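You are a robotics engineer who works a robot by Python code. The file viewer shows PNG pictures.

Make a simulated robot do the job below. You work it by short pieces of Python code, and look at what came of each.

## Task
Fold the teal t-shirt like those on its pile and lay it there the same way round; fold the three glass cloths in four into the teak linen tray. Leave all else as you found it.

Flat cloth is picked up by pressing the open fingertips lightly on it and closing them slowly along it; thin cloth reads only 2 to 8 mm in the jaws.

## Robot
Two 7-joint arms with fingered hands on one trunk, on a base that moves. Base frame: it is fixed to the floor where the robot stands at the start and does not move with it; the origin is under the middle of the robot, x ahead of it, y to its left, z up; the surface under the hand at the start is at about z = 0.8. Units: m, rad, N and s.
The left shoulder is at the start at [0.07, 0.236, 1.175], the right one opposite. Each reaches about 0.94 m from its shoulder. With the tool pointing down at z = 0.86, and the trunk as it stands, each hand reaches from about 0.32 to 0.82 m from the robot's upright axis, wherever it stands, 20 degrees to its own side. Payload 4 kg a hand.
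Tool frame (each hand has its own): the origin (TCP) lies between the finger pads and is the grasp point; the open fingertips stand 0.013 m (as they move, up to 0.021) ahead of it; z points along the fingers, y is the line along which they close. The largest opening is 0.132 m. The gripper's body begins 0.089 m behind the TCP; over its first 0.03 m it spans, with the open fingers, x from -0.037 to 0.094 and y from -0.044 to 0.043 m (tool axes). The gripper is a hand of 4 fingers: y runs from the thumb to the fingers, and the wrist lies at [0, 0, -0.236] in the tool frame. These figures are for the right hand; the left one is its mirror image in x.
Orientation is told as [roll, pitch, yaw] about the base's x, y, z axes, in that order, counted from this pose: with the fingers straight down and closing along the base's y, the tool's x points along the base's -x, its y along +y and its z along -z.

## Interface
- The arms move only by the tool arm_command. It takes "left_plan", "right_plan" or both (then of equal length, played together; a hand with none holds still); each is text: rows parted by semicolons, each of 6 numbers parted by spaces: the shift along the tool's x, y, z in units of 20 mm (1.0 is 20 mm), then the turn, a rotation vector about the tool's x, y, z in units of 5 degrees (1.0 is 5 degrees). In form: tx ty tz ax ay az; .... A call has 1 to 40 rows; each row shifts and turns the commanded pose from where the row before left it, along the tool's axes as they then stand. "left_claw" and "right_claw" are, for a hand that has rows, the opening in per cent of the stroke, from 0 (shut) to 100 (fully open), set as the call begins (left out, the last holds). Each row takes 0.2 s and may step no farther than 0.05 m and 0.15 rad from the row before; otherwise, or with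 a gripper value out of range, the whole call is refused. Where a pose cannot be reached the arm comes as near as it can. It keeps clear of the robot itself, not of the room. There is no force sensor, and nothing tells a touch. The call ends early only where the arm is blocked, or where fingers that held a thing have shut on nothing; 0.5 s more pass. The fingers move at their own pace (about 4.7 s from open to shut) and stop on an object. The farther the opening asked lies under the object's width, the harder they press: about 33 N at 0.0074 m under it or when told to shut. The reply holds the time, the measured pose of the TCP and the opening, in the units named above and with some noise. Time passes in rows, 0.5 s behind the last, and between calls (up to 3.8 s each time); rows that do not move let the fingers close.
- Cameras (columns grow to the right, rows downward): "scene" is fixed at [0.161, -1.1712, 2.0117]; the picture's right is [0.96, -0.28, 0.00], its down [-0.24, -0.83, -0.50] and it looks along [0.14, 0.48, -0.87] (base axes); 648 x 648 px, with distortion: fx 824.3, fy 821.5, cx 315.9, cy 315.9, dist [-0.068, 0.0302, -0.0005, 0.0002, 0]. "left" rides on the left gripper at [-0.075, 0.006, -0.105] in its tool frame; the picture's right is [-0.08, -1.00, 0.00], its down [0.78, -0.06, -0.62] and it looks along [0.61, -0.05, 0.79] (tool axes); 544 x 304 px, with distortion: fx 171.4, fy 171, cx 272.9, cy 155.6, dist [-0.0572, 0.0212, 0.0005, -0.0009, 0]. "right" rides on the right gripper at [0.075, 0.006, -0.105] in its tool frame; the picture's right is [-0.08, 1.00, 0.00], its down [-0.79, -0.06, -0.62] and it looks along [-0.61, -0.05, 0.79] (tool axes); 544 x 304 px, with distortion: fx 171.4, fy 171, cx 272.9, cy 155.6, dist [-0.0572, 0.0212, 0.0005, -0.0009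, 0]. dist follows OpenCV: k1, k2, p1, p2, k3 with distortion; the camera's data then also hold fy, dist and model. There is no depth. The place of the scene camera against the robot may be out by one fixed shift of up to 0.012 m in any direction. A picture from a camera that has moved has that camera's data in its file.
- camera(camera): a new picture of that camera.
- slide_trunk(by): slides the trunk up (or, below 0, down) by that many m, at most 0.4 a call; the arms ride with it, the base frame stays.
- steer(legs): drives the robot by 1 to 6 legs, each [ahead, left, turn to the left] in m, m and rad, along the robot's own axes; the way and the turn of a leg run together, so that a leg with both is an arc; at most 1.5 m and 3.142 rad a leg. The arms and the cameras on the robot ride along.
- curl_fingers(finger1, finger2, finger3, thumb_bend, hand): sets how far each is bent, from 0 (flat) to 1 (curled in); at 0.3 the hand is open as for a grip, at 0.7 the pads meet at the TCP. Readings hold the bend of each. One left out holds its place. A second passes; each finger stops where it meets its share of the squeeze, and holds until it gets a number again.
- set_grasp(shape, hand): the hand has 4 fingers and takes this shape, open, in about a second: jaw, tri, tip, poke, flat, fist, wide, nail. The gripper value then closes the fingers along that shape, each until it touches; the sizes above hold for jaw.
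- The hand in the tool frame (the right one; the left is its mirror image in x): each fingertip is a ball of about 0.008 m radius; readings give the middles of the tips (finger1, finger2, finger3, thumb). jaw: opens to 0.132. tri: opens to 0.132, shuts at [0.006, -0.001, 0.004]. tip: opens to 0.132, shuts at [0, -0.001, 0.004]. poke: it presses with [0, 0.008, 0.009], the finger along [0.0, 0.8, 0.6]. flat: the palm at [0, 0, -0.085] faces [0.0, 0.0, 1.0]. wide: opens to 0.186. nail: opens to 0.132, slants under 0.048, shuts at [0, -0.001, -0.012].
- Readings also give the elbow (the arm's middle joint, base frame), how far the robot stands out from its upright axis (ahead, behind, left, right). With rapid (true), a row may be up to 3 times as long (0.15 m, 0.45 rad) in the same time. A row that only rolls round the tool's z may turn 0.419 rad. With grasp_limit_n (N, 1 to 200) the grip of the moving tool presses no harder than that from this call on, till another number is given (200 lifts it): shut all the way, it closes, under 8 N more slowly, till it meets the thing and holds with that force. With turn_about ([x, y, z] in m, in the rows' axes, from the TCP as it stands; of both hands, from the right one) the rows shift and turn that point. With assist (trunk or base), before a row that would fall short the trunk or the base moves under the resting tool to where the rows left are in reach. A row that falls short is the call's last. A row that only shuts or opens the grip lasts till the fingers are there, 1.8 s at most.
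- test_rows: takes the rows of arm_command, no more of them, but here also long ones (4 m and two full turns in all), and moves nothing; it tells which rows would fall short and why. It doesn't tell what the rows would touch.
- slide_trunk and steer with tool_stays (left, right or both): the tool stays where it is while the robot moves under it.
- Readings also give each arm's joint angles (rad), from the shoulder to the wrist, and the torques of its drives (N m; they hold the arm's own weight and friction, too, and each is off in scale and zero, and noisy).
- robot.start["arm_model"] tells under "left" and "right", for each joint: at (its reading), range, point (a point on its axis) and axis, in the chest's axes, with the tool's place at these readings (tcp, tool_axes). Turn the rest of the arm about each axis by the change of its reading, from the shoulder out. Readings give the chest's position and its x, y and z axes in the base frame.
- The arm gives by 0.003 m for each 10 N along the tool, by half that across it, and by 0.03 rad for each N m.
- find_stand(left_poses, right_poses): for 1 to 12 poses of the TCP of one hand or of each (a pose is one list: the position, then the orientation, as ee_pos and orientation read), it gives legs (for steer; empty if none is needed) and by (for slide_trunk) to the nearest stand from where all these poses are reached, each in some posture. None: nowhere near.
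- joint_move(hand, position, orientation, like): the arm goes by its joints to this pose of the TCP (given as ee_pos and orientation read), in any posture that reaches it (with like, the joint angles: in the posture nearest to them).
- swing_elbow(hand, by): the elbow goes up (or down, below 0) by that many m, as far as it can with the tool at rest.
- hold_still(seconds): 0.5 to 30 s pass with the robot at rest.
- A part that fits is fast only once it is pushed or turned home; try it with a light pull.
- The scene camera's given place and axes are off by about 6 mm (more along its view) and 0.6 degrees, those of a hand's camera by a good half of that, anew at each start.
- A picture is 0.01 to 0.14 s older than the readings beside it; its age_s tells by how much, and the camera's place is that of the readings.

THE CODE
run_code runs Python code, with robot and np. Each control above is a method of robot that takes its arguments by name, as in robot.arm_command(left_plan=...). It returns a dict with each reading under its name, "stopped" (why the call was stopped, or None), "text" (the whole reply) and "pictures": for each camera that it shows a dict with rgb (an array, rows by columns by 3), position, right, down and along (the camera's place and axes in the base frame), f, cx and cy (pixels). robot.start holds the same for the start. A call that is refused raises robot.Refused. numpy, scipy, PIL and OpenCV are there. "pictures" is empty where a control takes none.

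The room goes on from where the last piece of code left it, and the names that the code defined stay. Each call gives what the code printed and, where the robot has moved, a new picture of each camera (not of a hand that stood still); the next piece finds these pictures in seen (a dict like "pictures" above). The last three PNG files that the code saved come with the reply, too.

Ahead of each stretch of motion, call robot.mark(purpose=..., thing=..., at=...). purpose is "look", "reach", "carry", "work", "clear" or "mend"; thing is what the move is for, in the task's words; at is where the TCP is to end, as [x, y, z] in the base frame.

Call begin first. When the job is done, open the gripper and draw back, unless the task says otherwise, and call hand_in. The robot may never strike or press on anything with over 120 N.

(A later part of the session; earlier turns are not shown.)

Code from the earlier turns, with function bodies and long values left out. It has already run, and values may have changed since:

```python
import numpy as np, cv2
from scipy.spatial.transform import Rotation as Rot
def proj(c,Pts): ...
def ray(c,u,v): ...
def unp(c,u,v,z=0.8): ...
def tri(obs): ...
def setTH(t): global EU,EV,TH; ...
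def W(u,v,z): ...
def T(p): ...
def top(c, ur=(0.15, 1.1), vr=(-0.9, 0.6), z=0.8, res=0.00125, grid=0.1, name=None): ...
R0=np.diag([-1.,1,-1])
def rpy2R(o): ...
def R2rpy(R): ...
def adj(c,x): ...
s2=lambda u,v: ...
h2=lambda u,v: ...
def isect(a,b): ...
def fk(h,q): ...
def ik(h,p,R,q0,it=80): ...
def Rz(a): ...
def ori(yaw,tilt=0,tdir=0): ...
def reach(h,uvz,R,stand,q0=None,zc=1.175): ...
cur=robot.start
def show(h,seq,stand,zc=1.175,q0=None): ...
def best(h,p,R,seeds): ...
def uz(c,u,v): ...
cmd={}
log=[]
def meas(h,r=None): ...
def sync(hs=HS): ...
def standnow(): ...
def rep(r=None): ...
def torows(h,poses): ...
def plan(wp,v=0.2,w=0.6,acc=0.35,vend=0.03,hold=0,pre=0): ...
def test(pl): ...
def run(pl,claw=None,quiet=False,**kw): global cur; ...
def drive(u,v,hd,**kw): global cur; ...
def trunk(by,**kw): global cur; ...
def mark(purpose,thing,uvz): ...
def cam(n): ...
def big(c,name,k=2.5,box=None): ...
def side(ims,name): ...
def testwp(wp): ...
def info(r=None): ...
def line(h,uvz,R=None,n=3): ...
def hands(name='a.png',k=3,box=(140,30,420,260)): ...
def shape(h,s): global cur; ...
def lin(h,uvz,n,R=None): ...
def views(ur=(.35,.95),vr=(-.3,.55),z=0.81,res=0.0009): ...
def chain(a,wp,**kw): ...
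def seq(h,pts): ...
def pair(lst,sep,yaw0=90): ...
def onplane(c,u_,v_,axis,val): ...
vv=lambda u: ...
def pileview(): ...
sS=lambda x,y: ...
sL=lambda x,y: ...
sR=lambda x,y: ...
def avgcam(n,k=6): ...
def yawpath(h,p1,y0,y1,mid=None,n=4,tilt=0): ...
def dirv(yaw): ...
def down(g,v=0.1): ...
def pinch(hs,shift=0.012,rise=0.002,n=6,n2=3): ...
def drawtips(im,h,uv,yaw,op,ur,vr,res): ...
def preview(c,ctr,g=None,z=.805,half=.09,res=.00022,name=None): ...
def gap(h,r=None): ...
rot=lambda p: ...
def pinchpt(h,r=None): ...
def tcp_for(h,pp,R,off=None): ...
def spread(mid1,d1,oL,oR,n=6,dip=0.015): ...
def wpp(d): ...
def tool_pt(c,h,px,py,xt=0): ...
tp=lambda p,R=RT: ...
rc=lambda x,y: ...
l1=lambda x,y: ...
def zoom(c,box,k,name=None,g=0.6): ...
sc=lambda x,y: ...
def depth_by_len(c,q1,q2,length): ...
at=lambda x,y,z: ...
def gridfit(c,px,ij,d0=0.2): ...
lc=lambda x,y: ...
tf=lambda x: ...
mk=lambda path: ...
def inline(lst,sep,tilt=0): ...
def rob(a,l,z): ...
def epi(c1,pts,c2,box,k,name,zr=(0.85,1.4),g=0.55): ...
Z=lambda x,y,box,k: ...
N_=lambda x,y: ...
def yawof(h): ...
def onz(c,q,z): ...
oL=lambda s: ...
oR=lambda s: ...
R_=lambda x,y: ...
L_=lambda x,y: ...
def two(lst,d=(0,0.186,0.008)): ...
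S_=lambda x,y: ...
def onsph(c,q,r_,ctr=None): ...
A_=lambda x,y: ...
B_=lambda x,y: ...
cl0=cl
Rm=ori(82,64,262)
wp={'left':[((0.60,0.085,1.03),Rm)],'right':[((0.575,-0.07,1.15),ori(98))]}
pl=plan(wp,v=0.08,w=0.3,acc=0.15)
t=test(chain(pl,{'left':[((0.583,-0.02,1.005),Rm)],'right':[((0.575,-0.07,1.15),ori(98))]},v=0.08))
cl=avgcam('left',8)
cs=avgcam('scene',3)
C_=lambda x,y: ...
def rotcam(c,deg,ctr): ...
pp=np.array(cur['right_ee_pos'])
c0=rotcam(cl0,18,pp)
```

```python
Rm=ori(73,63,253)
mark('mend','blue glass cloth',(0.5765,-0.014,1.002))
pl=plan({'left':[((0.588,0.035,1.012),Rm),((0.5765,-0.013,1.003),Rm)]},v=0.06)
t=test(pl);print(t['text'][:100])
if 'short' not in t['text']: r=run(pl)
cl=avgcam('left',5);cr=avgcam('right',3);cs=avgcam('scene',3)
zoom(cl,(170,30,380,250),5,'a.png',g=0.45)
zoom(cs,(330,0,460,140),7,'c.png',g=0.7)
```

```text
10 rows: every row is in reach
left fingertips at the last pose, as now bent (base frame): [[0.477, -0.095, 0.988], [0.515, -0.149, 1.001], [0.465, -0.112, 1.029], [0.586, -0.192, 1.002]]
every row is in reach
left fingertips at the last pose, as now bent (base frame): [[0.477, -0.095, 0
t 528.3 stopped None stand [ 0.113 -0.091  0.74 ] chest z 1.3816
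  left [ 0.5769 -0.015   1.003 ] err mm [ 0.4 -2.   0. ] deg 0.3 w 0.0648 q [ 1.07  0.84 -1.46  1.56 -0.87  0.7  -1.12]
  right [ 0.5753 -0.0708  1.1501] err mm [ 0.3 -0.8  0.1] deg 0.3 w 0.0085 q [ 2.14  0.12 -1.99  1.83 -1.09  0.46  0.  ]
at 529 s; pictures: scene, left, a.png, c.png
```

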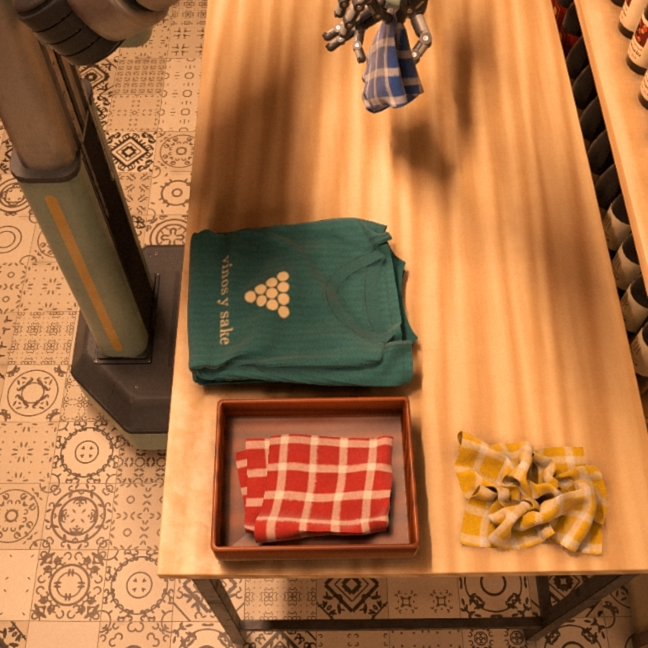

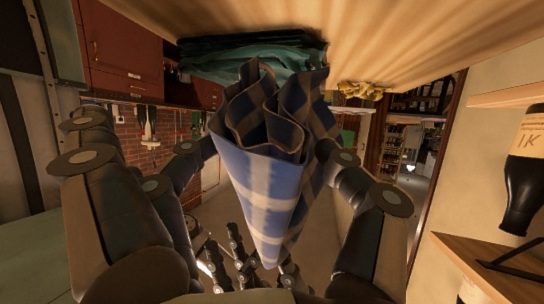

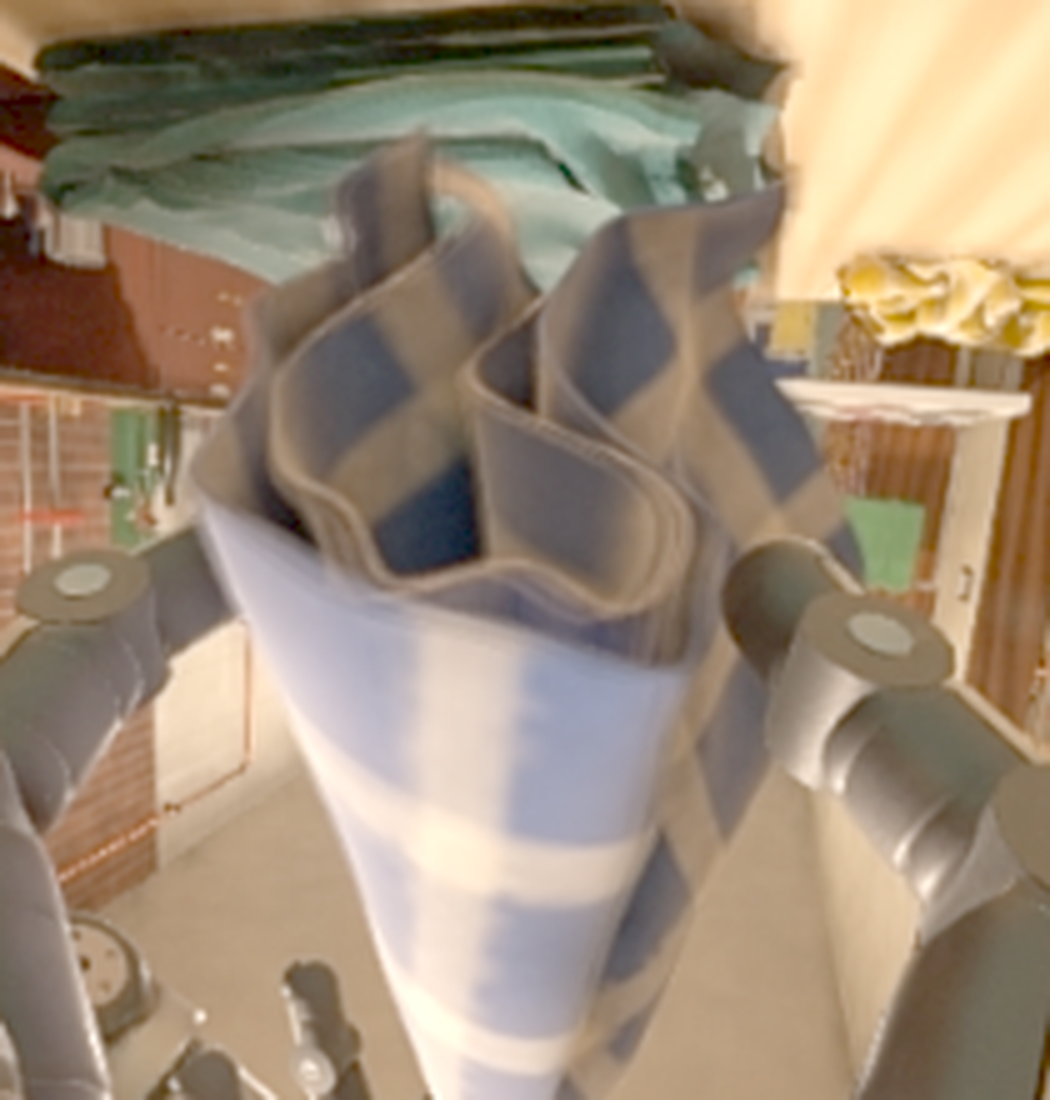

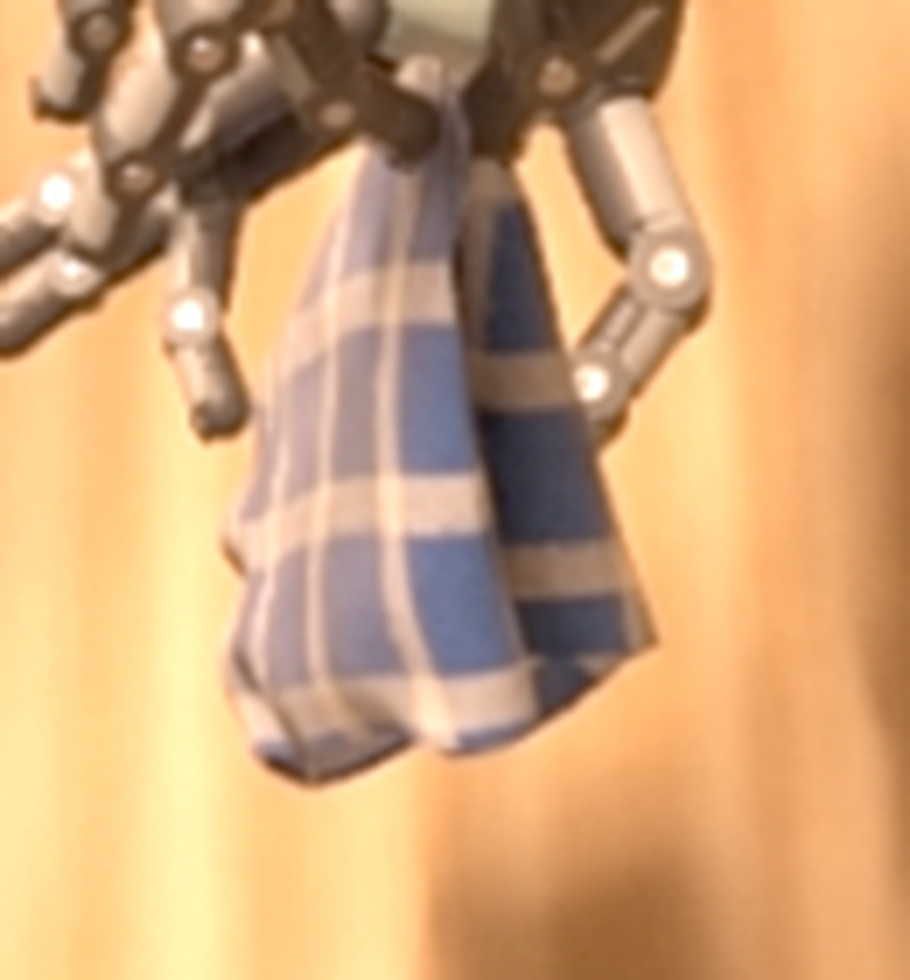

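```python
cl2=avgcam('left',6)
zoom(cl2,(190,50,350,190),7,'a.png',g=0.45)
prev=[r_ for r_ in log if abs(r_['t']-525.6)<0.2][0]
print(prev.keys() if 'pictures' not in prev else prev['pictures'].keys())
```

```text
dict_keys([])
at 529 s; pictures: a.png
```

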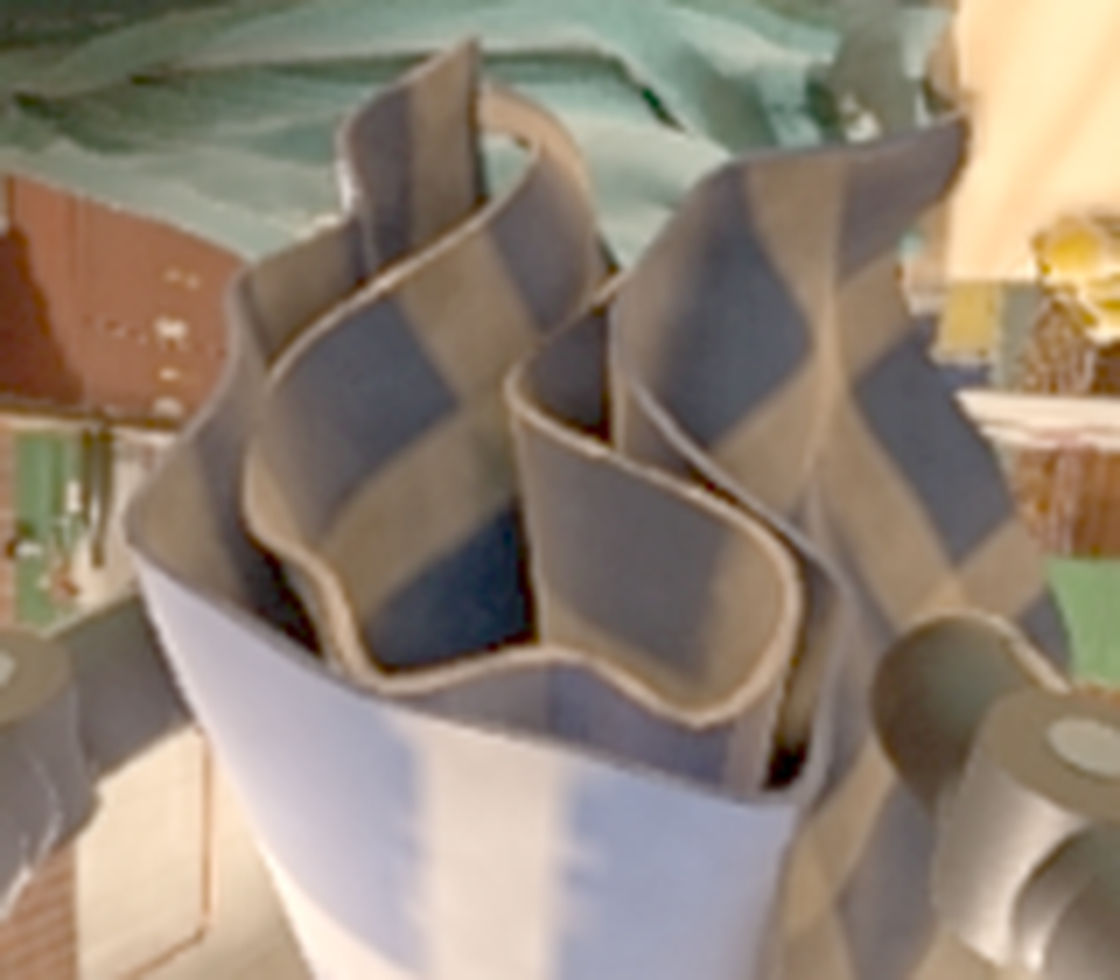

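```python
def poseof(r_,h): return np.array(r_[h+'_ee_pos']),Rot.from_euler('xyz',r_[h+'_orientation']).as_matrix()@R0
p1,R1=poseof(prev,'left');p2,R2=poseof(cur,'left')
print(np.degrees(Rot.from_matrix(R2@cmd['left'][1].T).magnitude()))
Rr=R1@R2.T;c1=dict(cl2);c1['position']=p1+Rr@(np.array(cl2['position'])-p2)
for k in ('right','down','along'): c1[k]=Rr@np.array(cl2[k])
D_=lambda x,y:Z(x,y,(190,50),7)
for nm,a,b in [('o i3',(445,400),(490,733)),('o left sh',(256,345),(128,525)),('o right sh',(565,432),(790,797)),('o right back',(566,372),(835,570)),('o groove',(470,275),(622,365)),('o left back',(268,250),(240,275)),
               ('i left',(292,300),(250,490)),('i front l',(398,385),(385,685)),('i mid',(462,380),(565,652)),('i front r',(525,402),(700,722)),('i right',(556,375),(797,600)),('i groove',(425,288),(512,390)),('i left back',(345,240),(390,282))]:
    p,res=tri([(c1,*C_(*a)),(cl2,*D_(*b))]);print(nm,T(p).round(3),'tool',(R2.T@(p-p2)).round(3),np.round(res[0],4))
print(cur['left_fingertips'])
```

```text
0.34546429712470417
o i3 [0.584 0.038 0.998] tool [-0.029  0.009 -0.045] 0.0009
o left sh [0.544 0.017 0.988] tool [-0.023  0.041 -0.012] 0.0001
o right sh [0.603 0.034 1.001] tool [-0.027 -0.011 -0.048] 0.0002
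o right back [0.602 0.002 0.988] tool [-0.024 -0.019 -0.014] 0.0012
o groove [ 0.579 -0.011  0.969] tool [-0.032 -0.001  0.011] 0.0009
o left back [ 0.532 -0.02   0.962] tool [-0.029  0.041  0.034] 0.0017
i left [0.551 0.013 0.982] tool [-0.027  0.033 -0.007] 0.0032
i front l [0.575 0.035 0.996] tool [-0.028  0.016 -0.039] 0.001
i mid [0.585 0.027 0.993] tool [-0.028  0.004 -0.034] 0.0012
i front r [0.597 0.034 0.996] tool [-0.03  -0.004 -0.044] 0.0007
i right [0.6   0.014 0.99 ] tool [-0.027 -0.014 -0.025] 0.0007
i groove [ 0.571 -0.002  0.973] tool [-0.031  0.009  0.004] 0.0003
i left back [ 0.548 -0.025  0.96 ] tool [-0.03   0.025  0.036] 0.0
[[-0.0233, 0.102, -0.0124], [-0.0002, 0.0406, 0.0045], [0.023, 0.1029, -0.0116], [0.0001, -0.0418, 0.0036]]
at 529 s; pictures: none, as the robot has not moved
```

```python
pt=T(cmd['left'][0]+cmd['left'][1]@np.array([-0.004,0.008,-0.019]));print(pt)
pl=plan({'left':[(tuple(pt),Rm)]},v=0.05,hold=1)
r=run(pl,quiet=True)
r=run({'left':seq('left',[(tuple(pt),2)])},claw={'left':0.0},grasp_limit_n=15)
print(cur['left_fingertips'])
cl=avgcam('left',3);cs=avgcam('scene',3)
zoom(cl,(170,30,380,250),5,'a.png',g=0.45)
zoom(cs,(330,0,460,140),7,'c.png',g=0.7)
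```

```text
[0.57433009 0.00726499 1.00806179]
t 534.1 stopped None stand [ 0.113 -0.091  0.74 ] chest z 1.3816
  left [0.5743 0.0055 1.0082] err mm [-0.  -1.7  0.1] deg 0.3 w 0.0 q [ 1.08  0.88 -1.46  1.58 -0.89  0.73 -1.14]
  right [ 0.5752 -0.0707  1.15  ] err mm [ 0.2 -0.7  0. ] deg 0.3 w 0.0085 q [ 2.14  0.12 -1.99  1.83 -1.09  0.46  0.  ]
[[-0.0235, 0.0899, -0.0023], [-0.0001, 0.0102, 0.005], [0.0232, 0.0899, -0.0015], [-0.0005, -0.0095, 0.0048]]
at 534 s; pictures: scene, left, a.png, c.png
```

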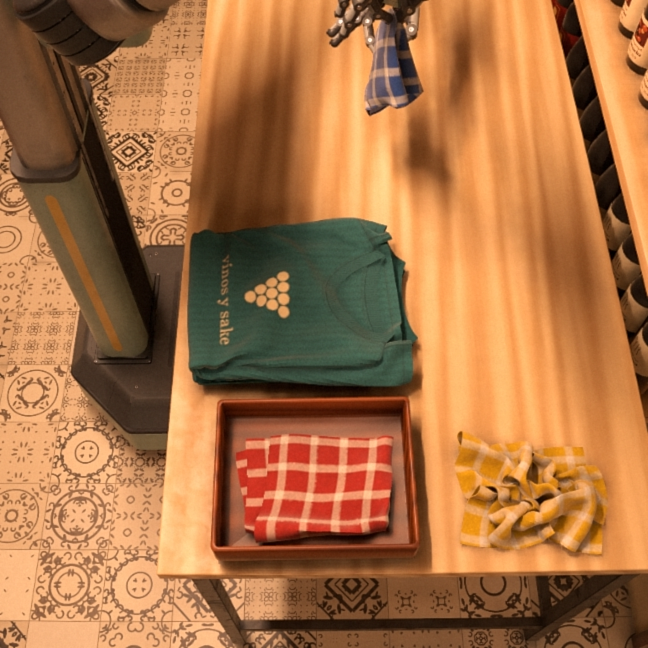

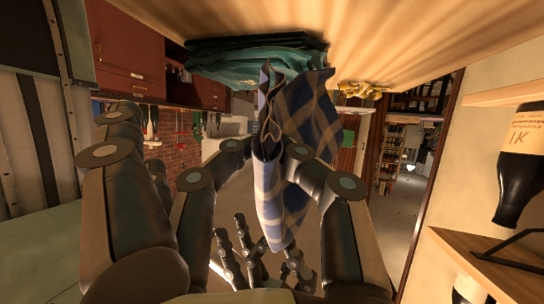

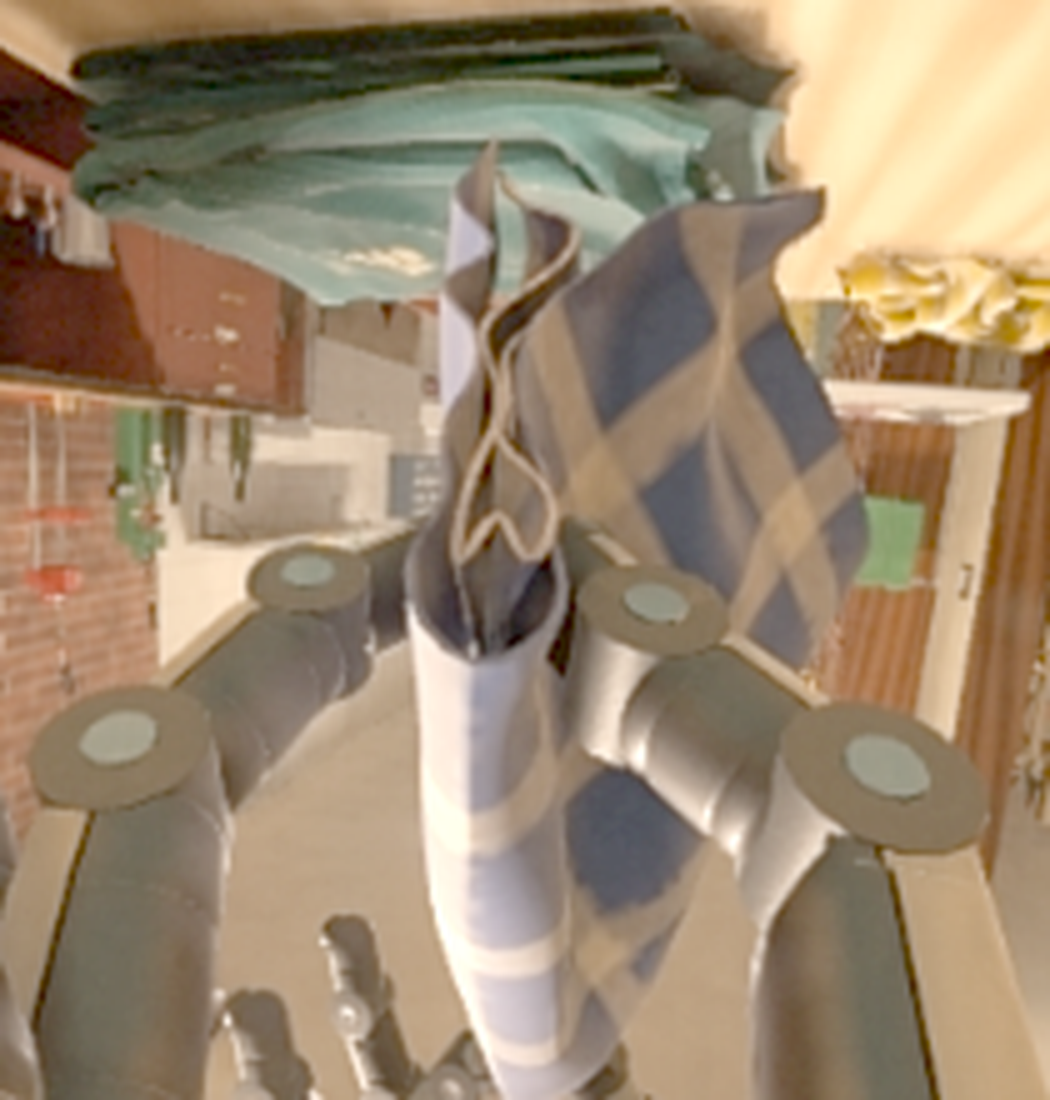

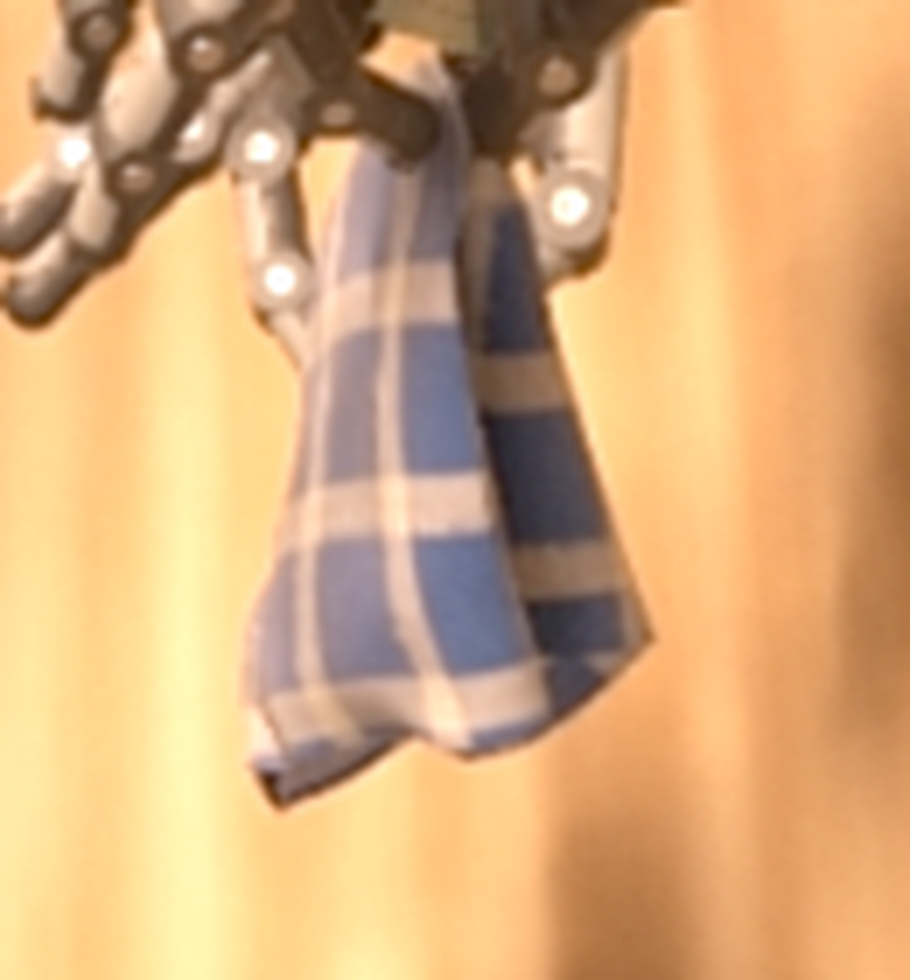

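```python
oL=lambda s: ori(73-38*s,63*(1-s),253-38*s)
oR=lambda s: ori(98-63*s)
d1=np.array([np.cos(np.radians(35)),np.sin(np.radians(35)),0])*0.155+[0,0,-0.014]
wp=spread((0.521,-0.021,1.07),d1,oL,oR,n=6,dip=0.006)
mark('carry','blue glass cloth',tuple(wp['right'][-1][0]))
pl=plan(wp,v=0.1,w=0.45,acc=0.15)
t=test(pl);print(t['text'][:300])
if 'short' not in t['text']:
    r=run(pl);print(cur['left_fingertips'],cur['right_fingertips'])
    cl=avgcam('left',2);cr=avgcam('right',2);cs=avgcam('scene',2)
    side([zoom(cl,(170,30,380,260),4,None,g=0.6),zoom(cr,(170,30,380,260),4,None,g=0.6)],'b.png')
    zoom(cs,(260,0,460,160),6,'c.png',g=0.7)
```

```text
start sep 0.15967845191012675
17 rows: every row is in reach
left fingertips at the last pose, as now bent (base frame): [[0.561, -0.042, 1.07], [0.566, -0.125, 1.062], [0.518, -0.058, 1.07], [0.572, -0.143, 1.063]]
right fingertips at the last pose, as now bent (base frame): [[0.375, -0.117, 1.075], [0.421, -0.176, 1.076], [0.419, -0.102, 1.075], [0.427, -0.194, 1.077]]
every row is in reach
left fingertips at the last pose, as now bent (base frame): [[0.561, -0.042, 1.07], [0.566, -0.125, 1.062], [0.518, -0.058, 1.07], [0.572, -0.143, 1.063]]
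right fingertips at the last pose, as now bent (base frame): [[0.375, -0.117, 1.075], [0.421, -0.176, 1.076], [0.419, -0.10
t 538.0 stopped None stand [ 0.113 -0.091  0.74 ] chest z 1.3816
  left [0.5845 0.0208 1.0681] err mm [ 0.  -2.2  0.2] deg 0.2 w 0.0 q [ 1.88  0.47 -1.96  1.96 -1.24  0.16 -1.08]
  right [ 0.4561 -0.0651  1.0794] err mm [-0.3 -1.4 -0.1] deg 0.3 w 0.0085 q [ 1.94  0.08 -1.87  2.14 -1.15  0.18  1.44]
[[-0.023, 0.0784, 0.0043], [-0.0001, 0.0102, 0.005], [0.0222, 0.0786, 0.0042], [-0.0005, -0.0095, 0.0048]] [[0.0231, 0.0772, 0.0041], [-0.0001, 0.0074, 0.0033], [-0.023, 0.0783, 0.0041], [0.0003, -0.0115, 0.0018]]
at 539 s; pictures: scene, right, left, b.png, c.png
```

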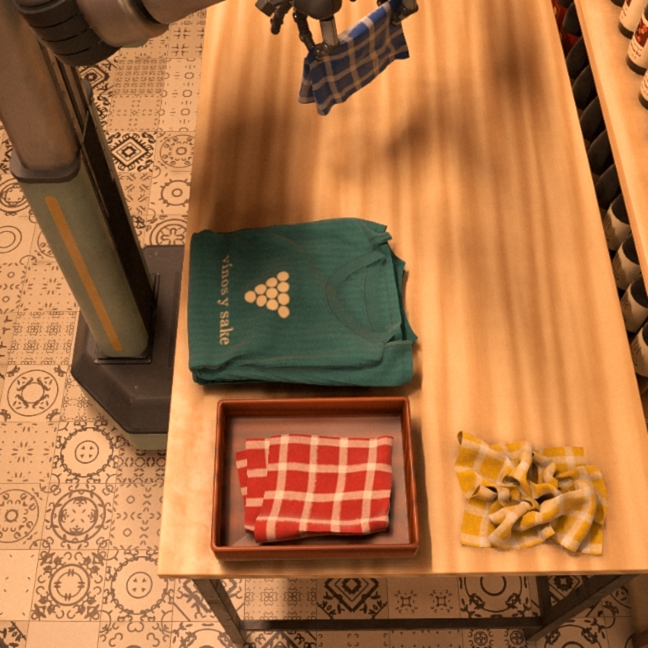

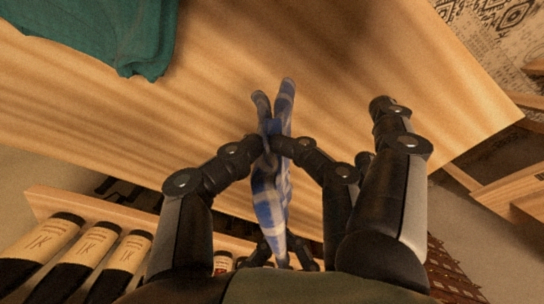

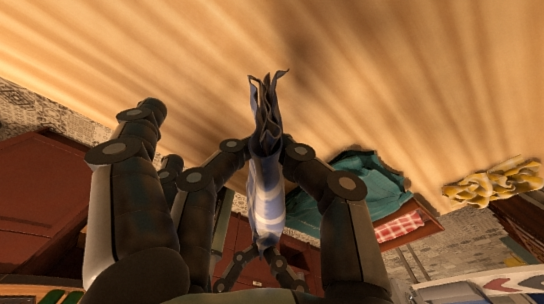

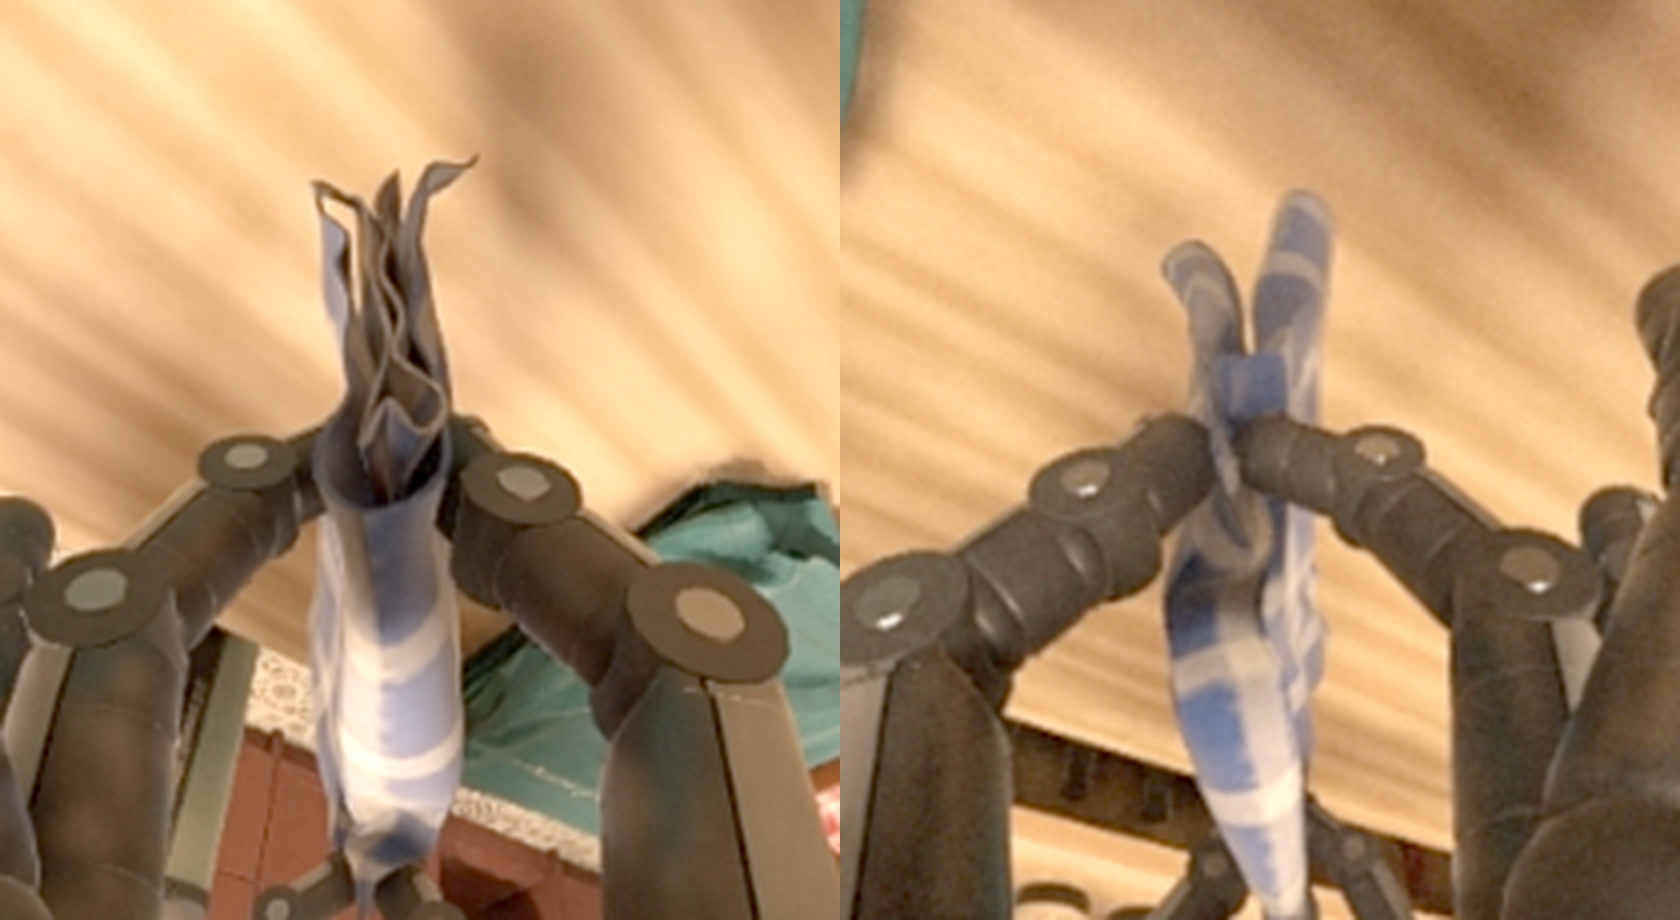

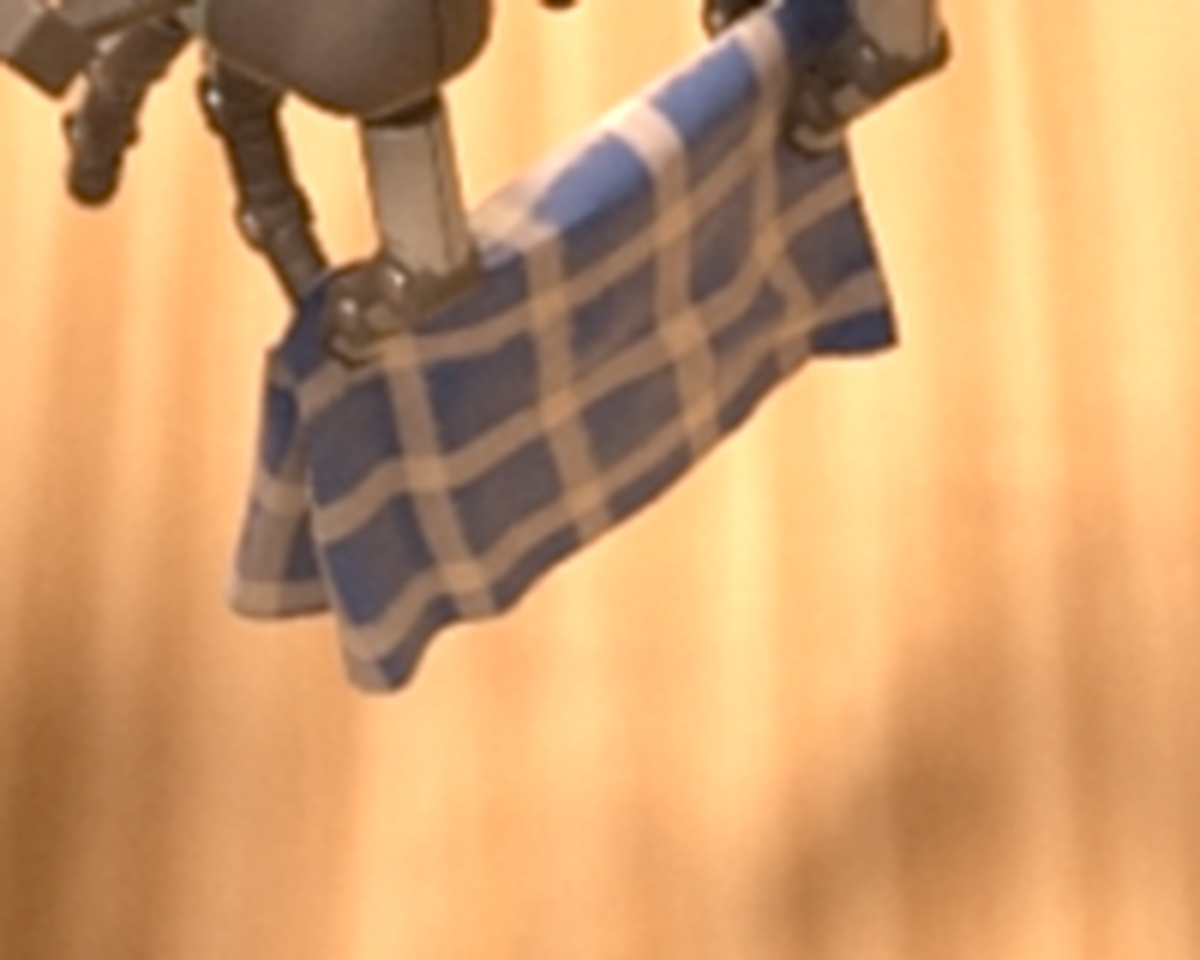

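```python
mark('carry','blue glass cloth',(0.375,-0.74,0.86))
r=drive(0.08,-0.43,-35)
print(cur['left_fingertips'],cur['right_fingertips'])
cl=avgcam('left',2);cr=avgcam('right',2);cs=avgcam('scene',2)
side([big(cl,None,1.7),big(cr,None,1.7)],'a.png')
side([top(c,ur=(0.28,0.64),vr=(-0.84,-0.52),z=0.854,res=0.0006,grid=0.02) for c in (cs,cl,cr)],'b.png')
```

```text
t 541.5 stopped None stand [  0.082  -0.426 -35.013] chest z 1.3819
  left [ 0.5318 -0.6066  1.0678] err mm [0. 0. 0.] deg 0.0 w 0.0 q [ 1.88  0.46 -1.96  1.96 -1.24  0.16 -1.07]
  right [ 0.3779 -0.6025  1.0791] err mm [0. 0. 0.] deg 0.0 w 0.0085 q [ 1.94  0.08 -1.87  2.14 -1.15  0.17  1.44]
[[-0.023, 0.0784, 0.0043], [0.0002, 0.0104, 0.0066], [0.0222, 0.0786, 0.0042], [-0.0004, -0.008, 0.0047]] [[0.0231, 0.0772, 0.0041], [-0.0001, 0.0074, 0.0033], [-0.023, 0.0783, 0.0041], [0.0003, -0.0115, 0.0018]]
at 542 s; pictures: scene, right, left, a.png, b.png
```

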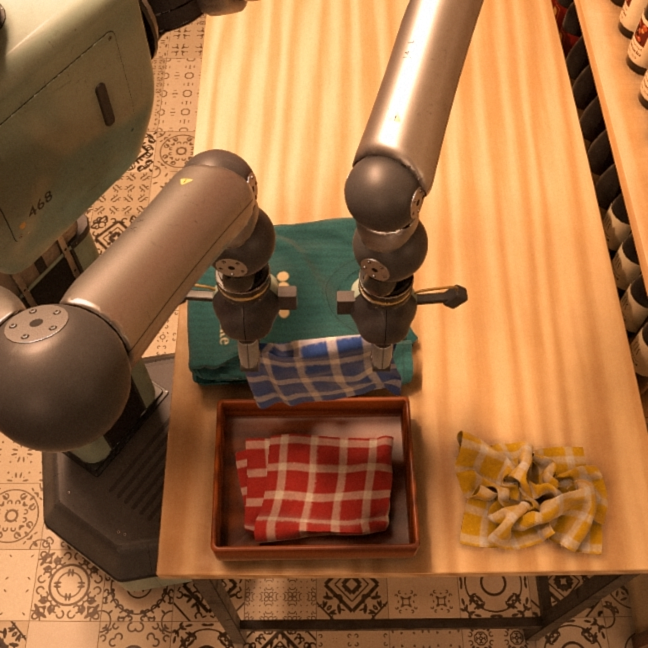

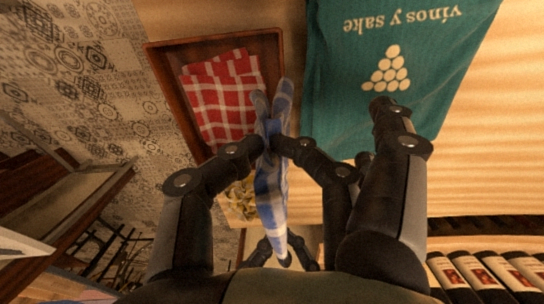

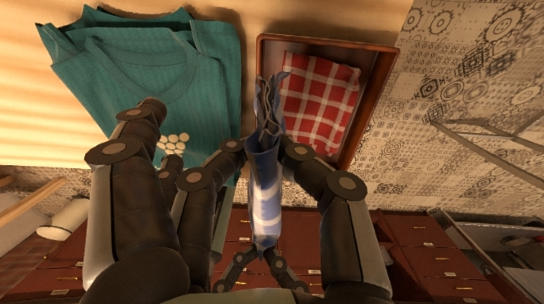

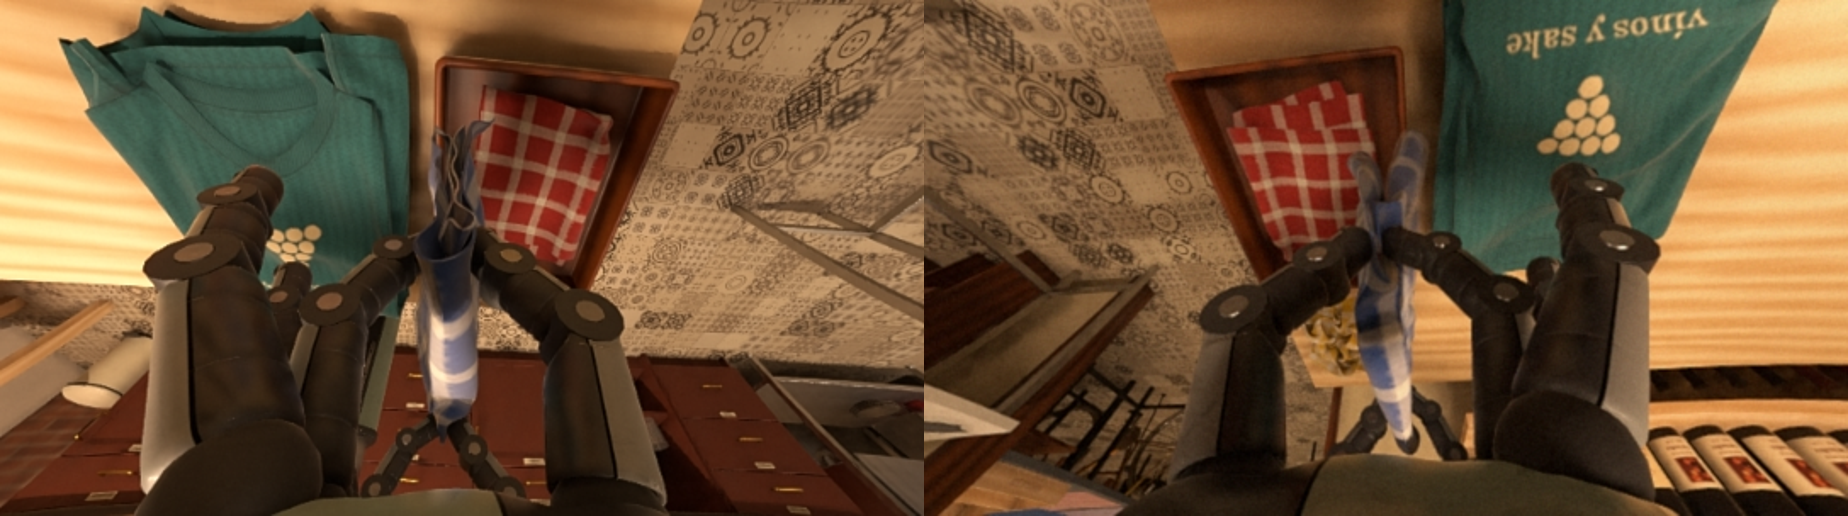

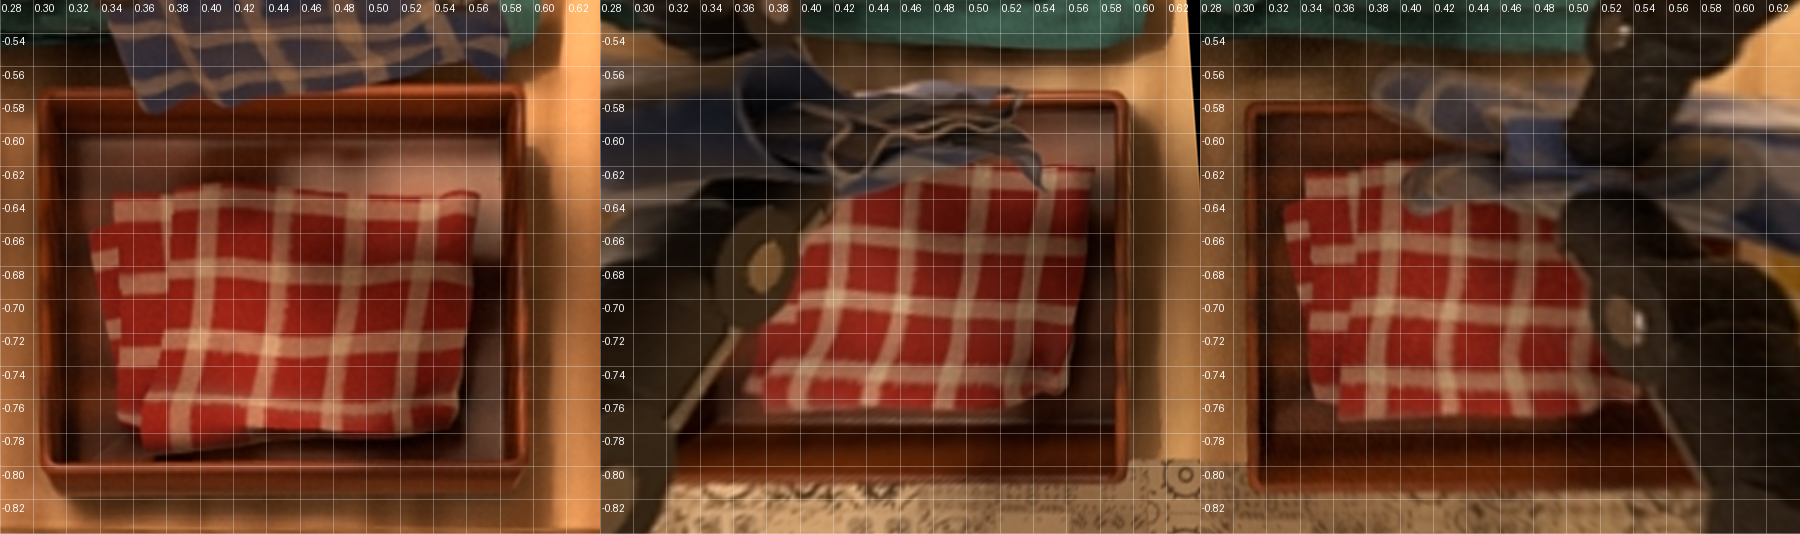

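```python
R0t=ori(0);Rl=ori(3)
pR=[(0.376,-0.616,1.01),(0.376,-0.626,0.962),(0.376,-0.662,0.943),(0.376,-0.705,0.905),(0.376,-0.732,0.876),(0.376,-0.742,0.859)]
pL=[(0.530,-0.616,0.996),(0.530,-0.624,0.948),(0.530,-0.658,0.930),(0.530,-0.698,0.896),(0.530,-0.722,0.872),(0.530,-0.731,0.858)]
wp=wpp({'left':[(p,R0t) for p in pL[:3]]+[(p,Rl) for p in pL[3:]],'right':[(p,R0t) for p in pR[:3]]+[(p,Rl) for p in pR[3:]]})
pl=plan(wp,v=0.09,acc=0.15)
t=test(pl);print(t['text'][:200])
if 'short' not in t['text']:
    r=run(pl)
    cl=avgcam('left',2);cr=avgcam('right',2);cs=avgcam('scene',2)
    side([zoom(cl,(130,40,420,270),3.2,None,g=0.6),zoom(cr,(130,40,420,270),3.2,None,g=0.6)],'b.png')
    zoom(cs,(190,370,450,590),5,'c.png',g=0.7)
```

```text
18 rows: every row is in reach
left fingertips at the last pose, as now bent (base frame): [[0.357, -0.775, 0.86], [0.32, -0.836, 0.857], [0.312, -0.765, 0.86], [0.316, -0.854, 0.859]]
right fingertips at the last pose, as now bent (base frame): [[0.161, -0.731, 0.858], [0.169, -0.805, 0.859], [0.206, -0.741, 0.858], [0.165, -0.824, 0.86]]
every row is in reach
left fingertips at the last pose, as now bent (base frame): [[0.357, -0.775, 0.86], [0.32, -0.836, 0.857], [0.312, -0.765, 0.86], [0.316, -0.854, 0.859]]
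right fingertips at the 
t 547.2 stopped None stand [  0.082  -0.426 -35.013] chest z 1.3809
  left [ 0.5307 -0.7314  0.8641] err mm [0.8 0.8 0.5] deg 0.3 w 0.0 q [ 1.45  0.02 -2.1   1.19 -1.03  0.07 -1.26]
  right [ 0.3764 -0.7383  0.8617] err mm [0.4 1.6 0.1] deg 0.1 w 0.0085 q [ 1.52  0.31 -2.2   1.81 -0.95 -0.2   0.8 ]
at 547 s; pictures: scene, right, left, b.png, c.png
```

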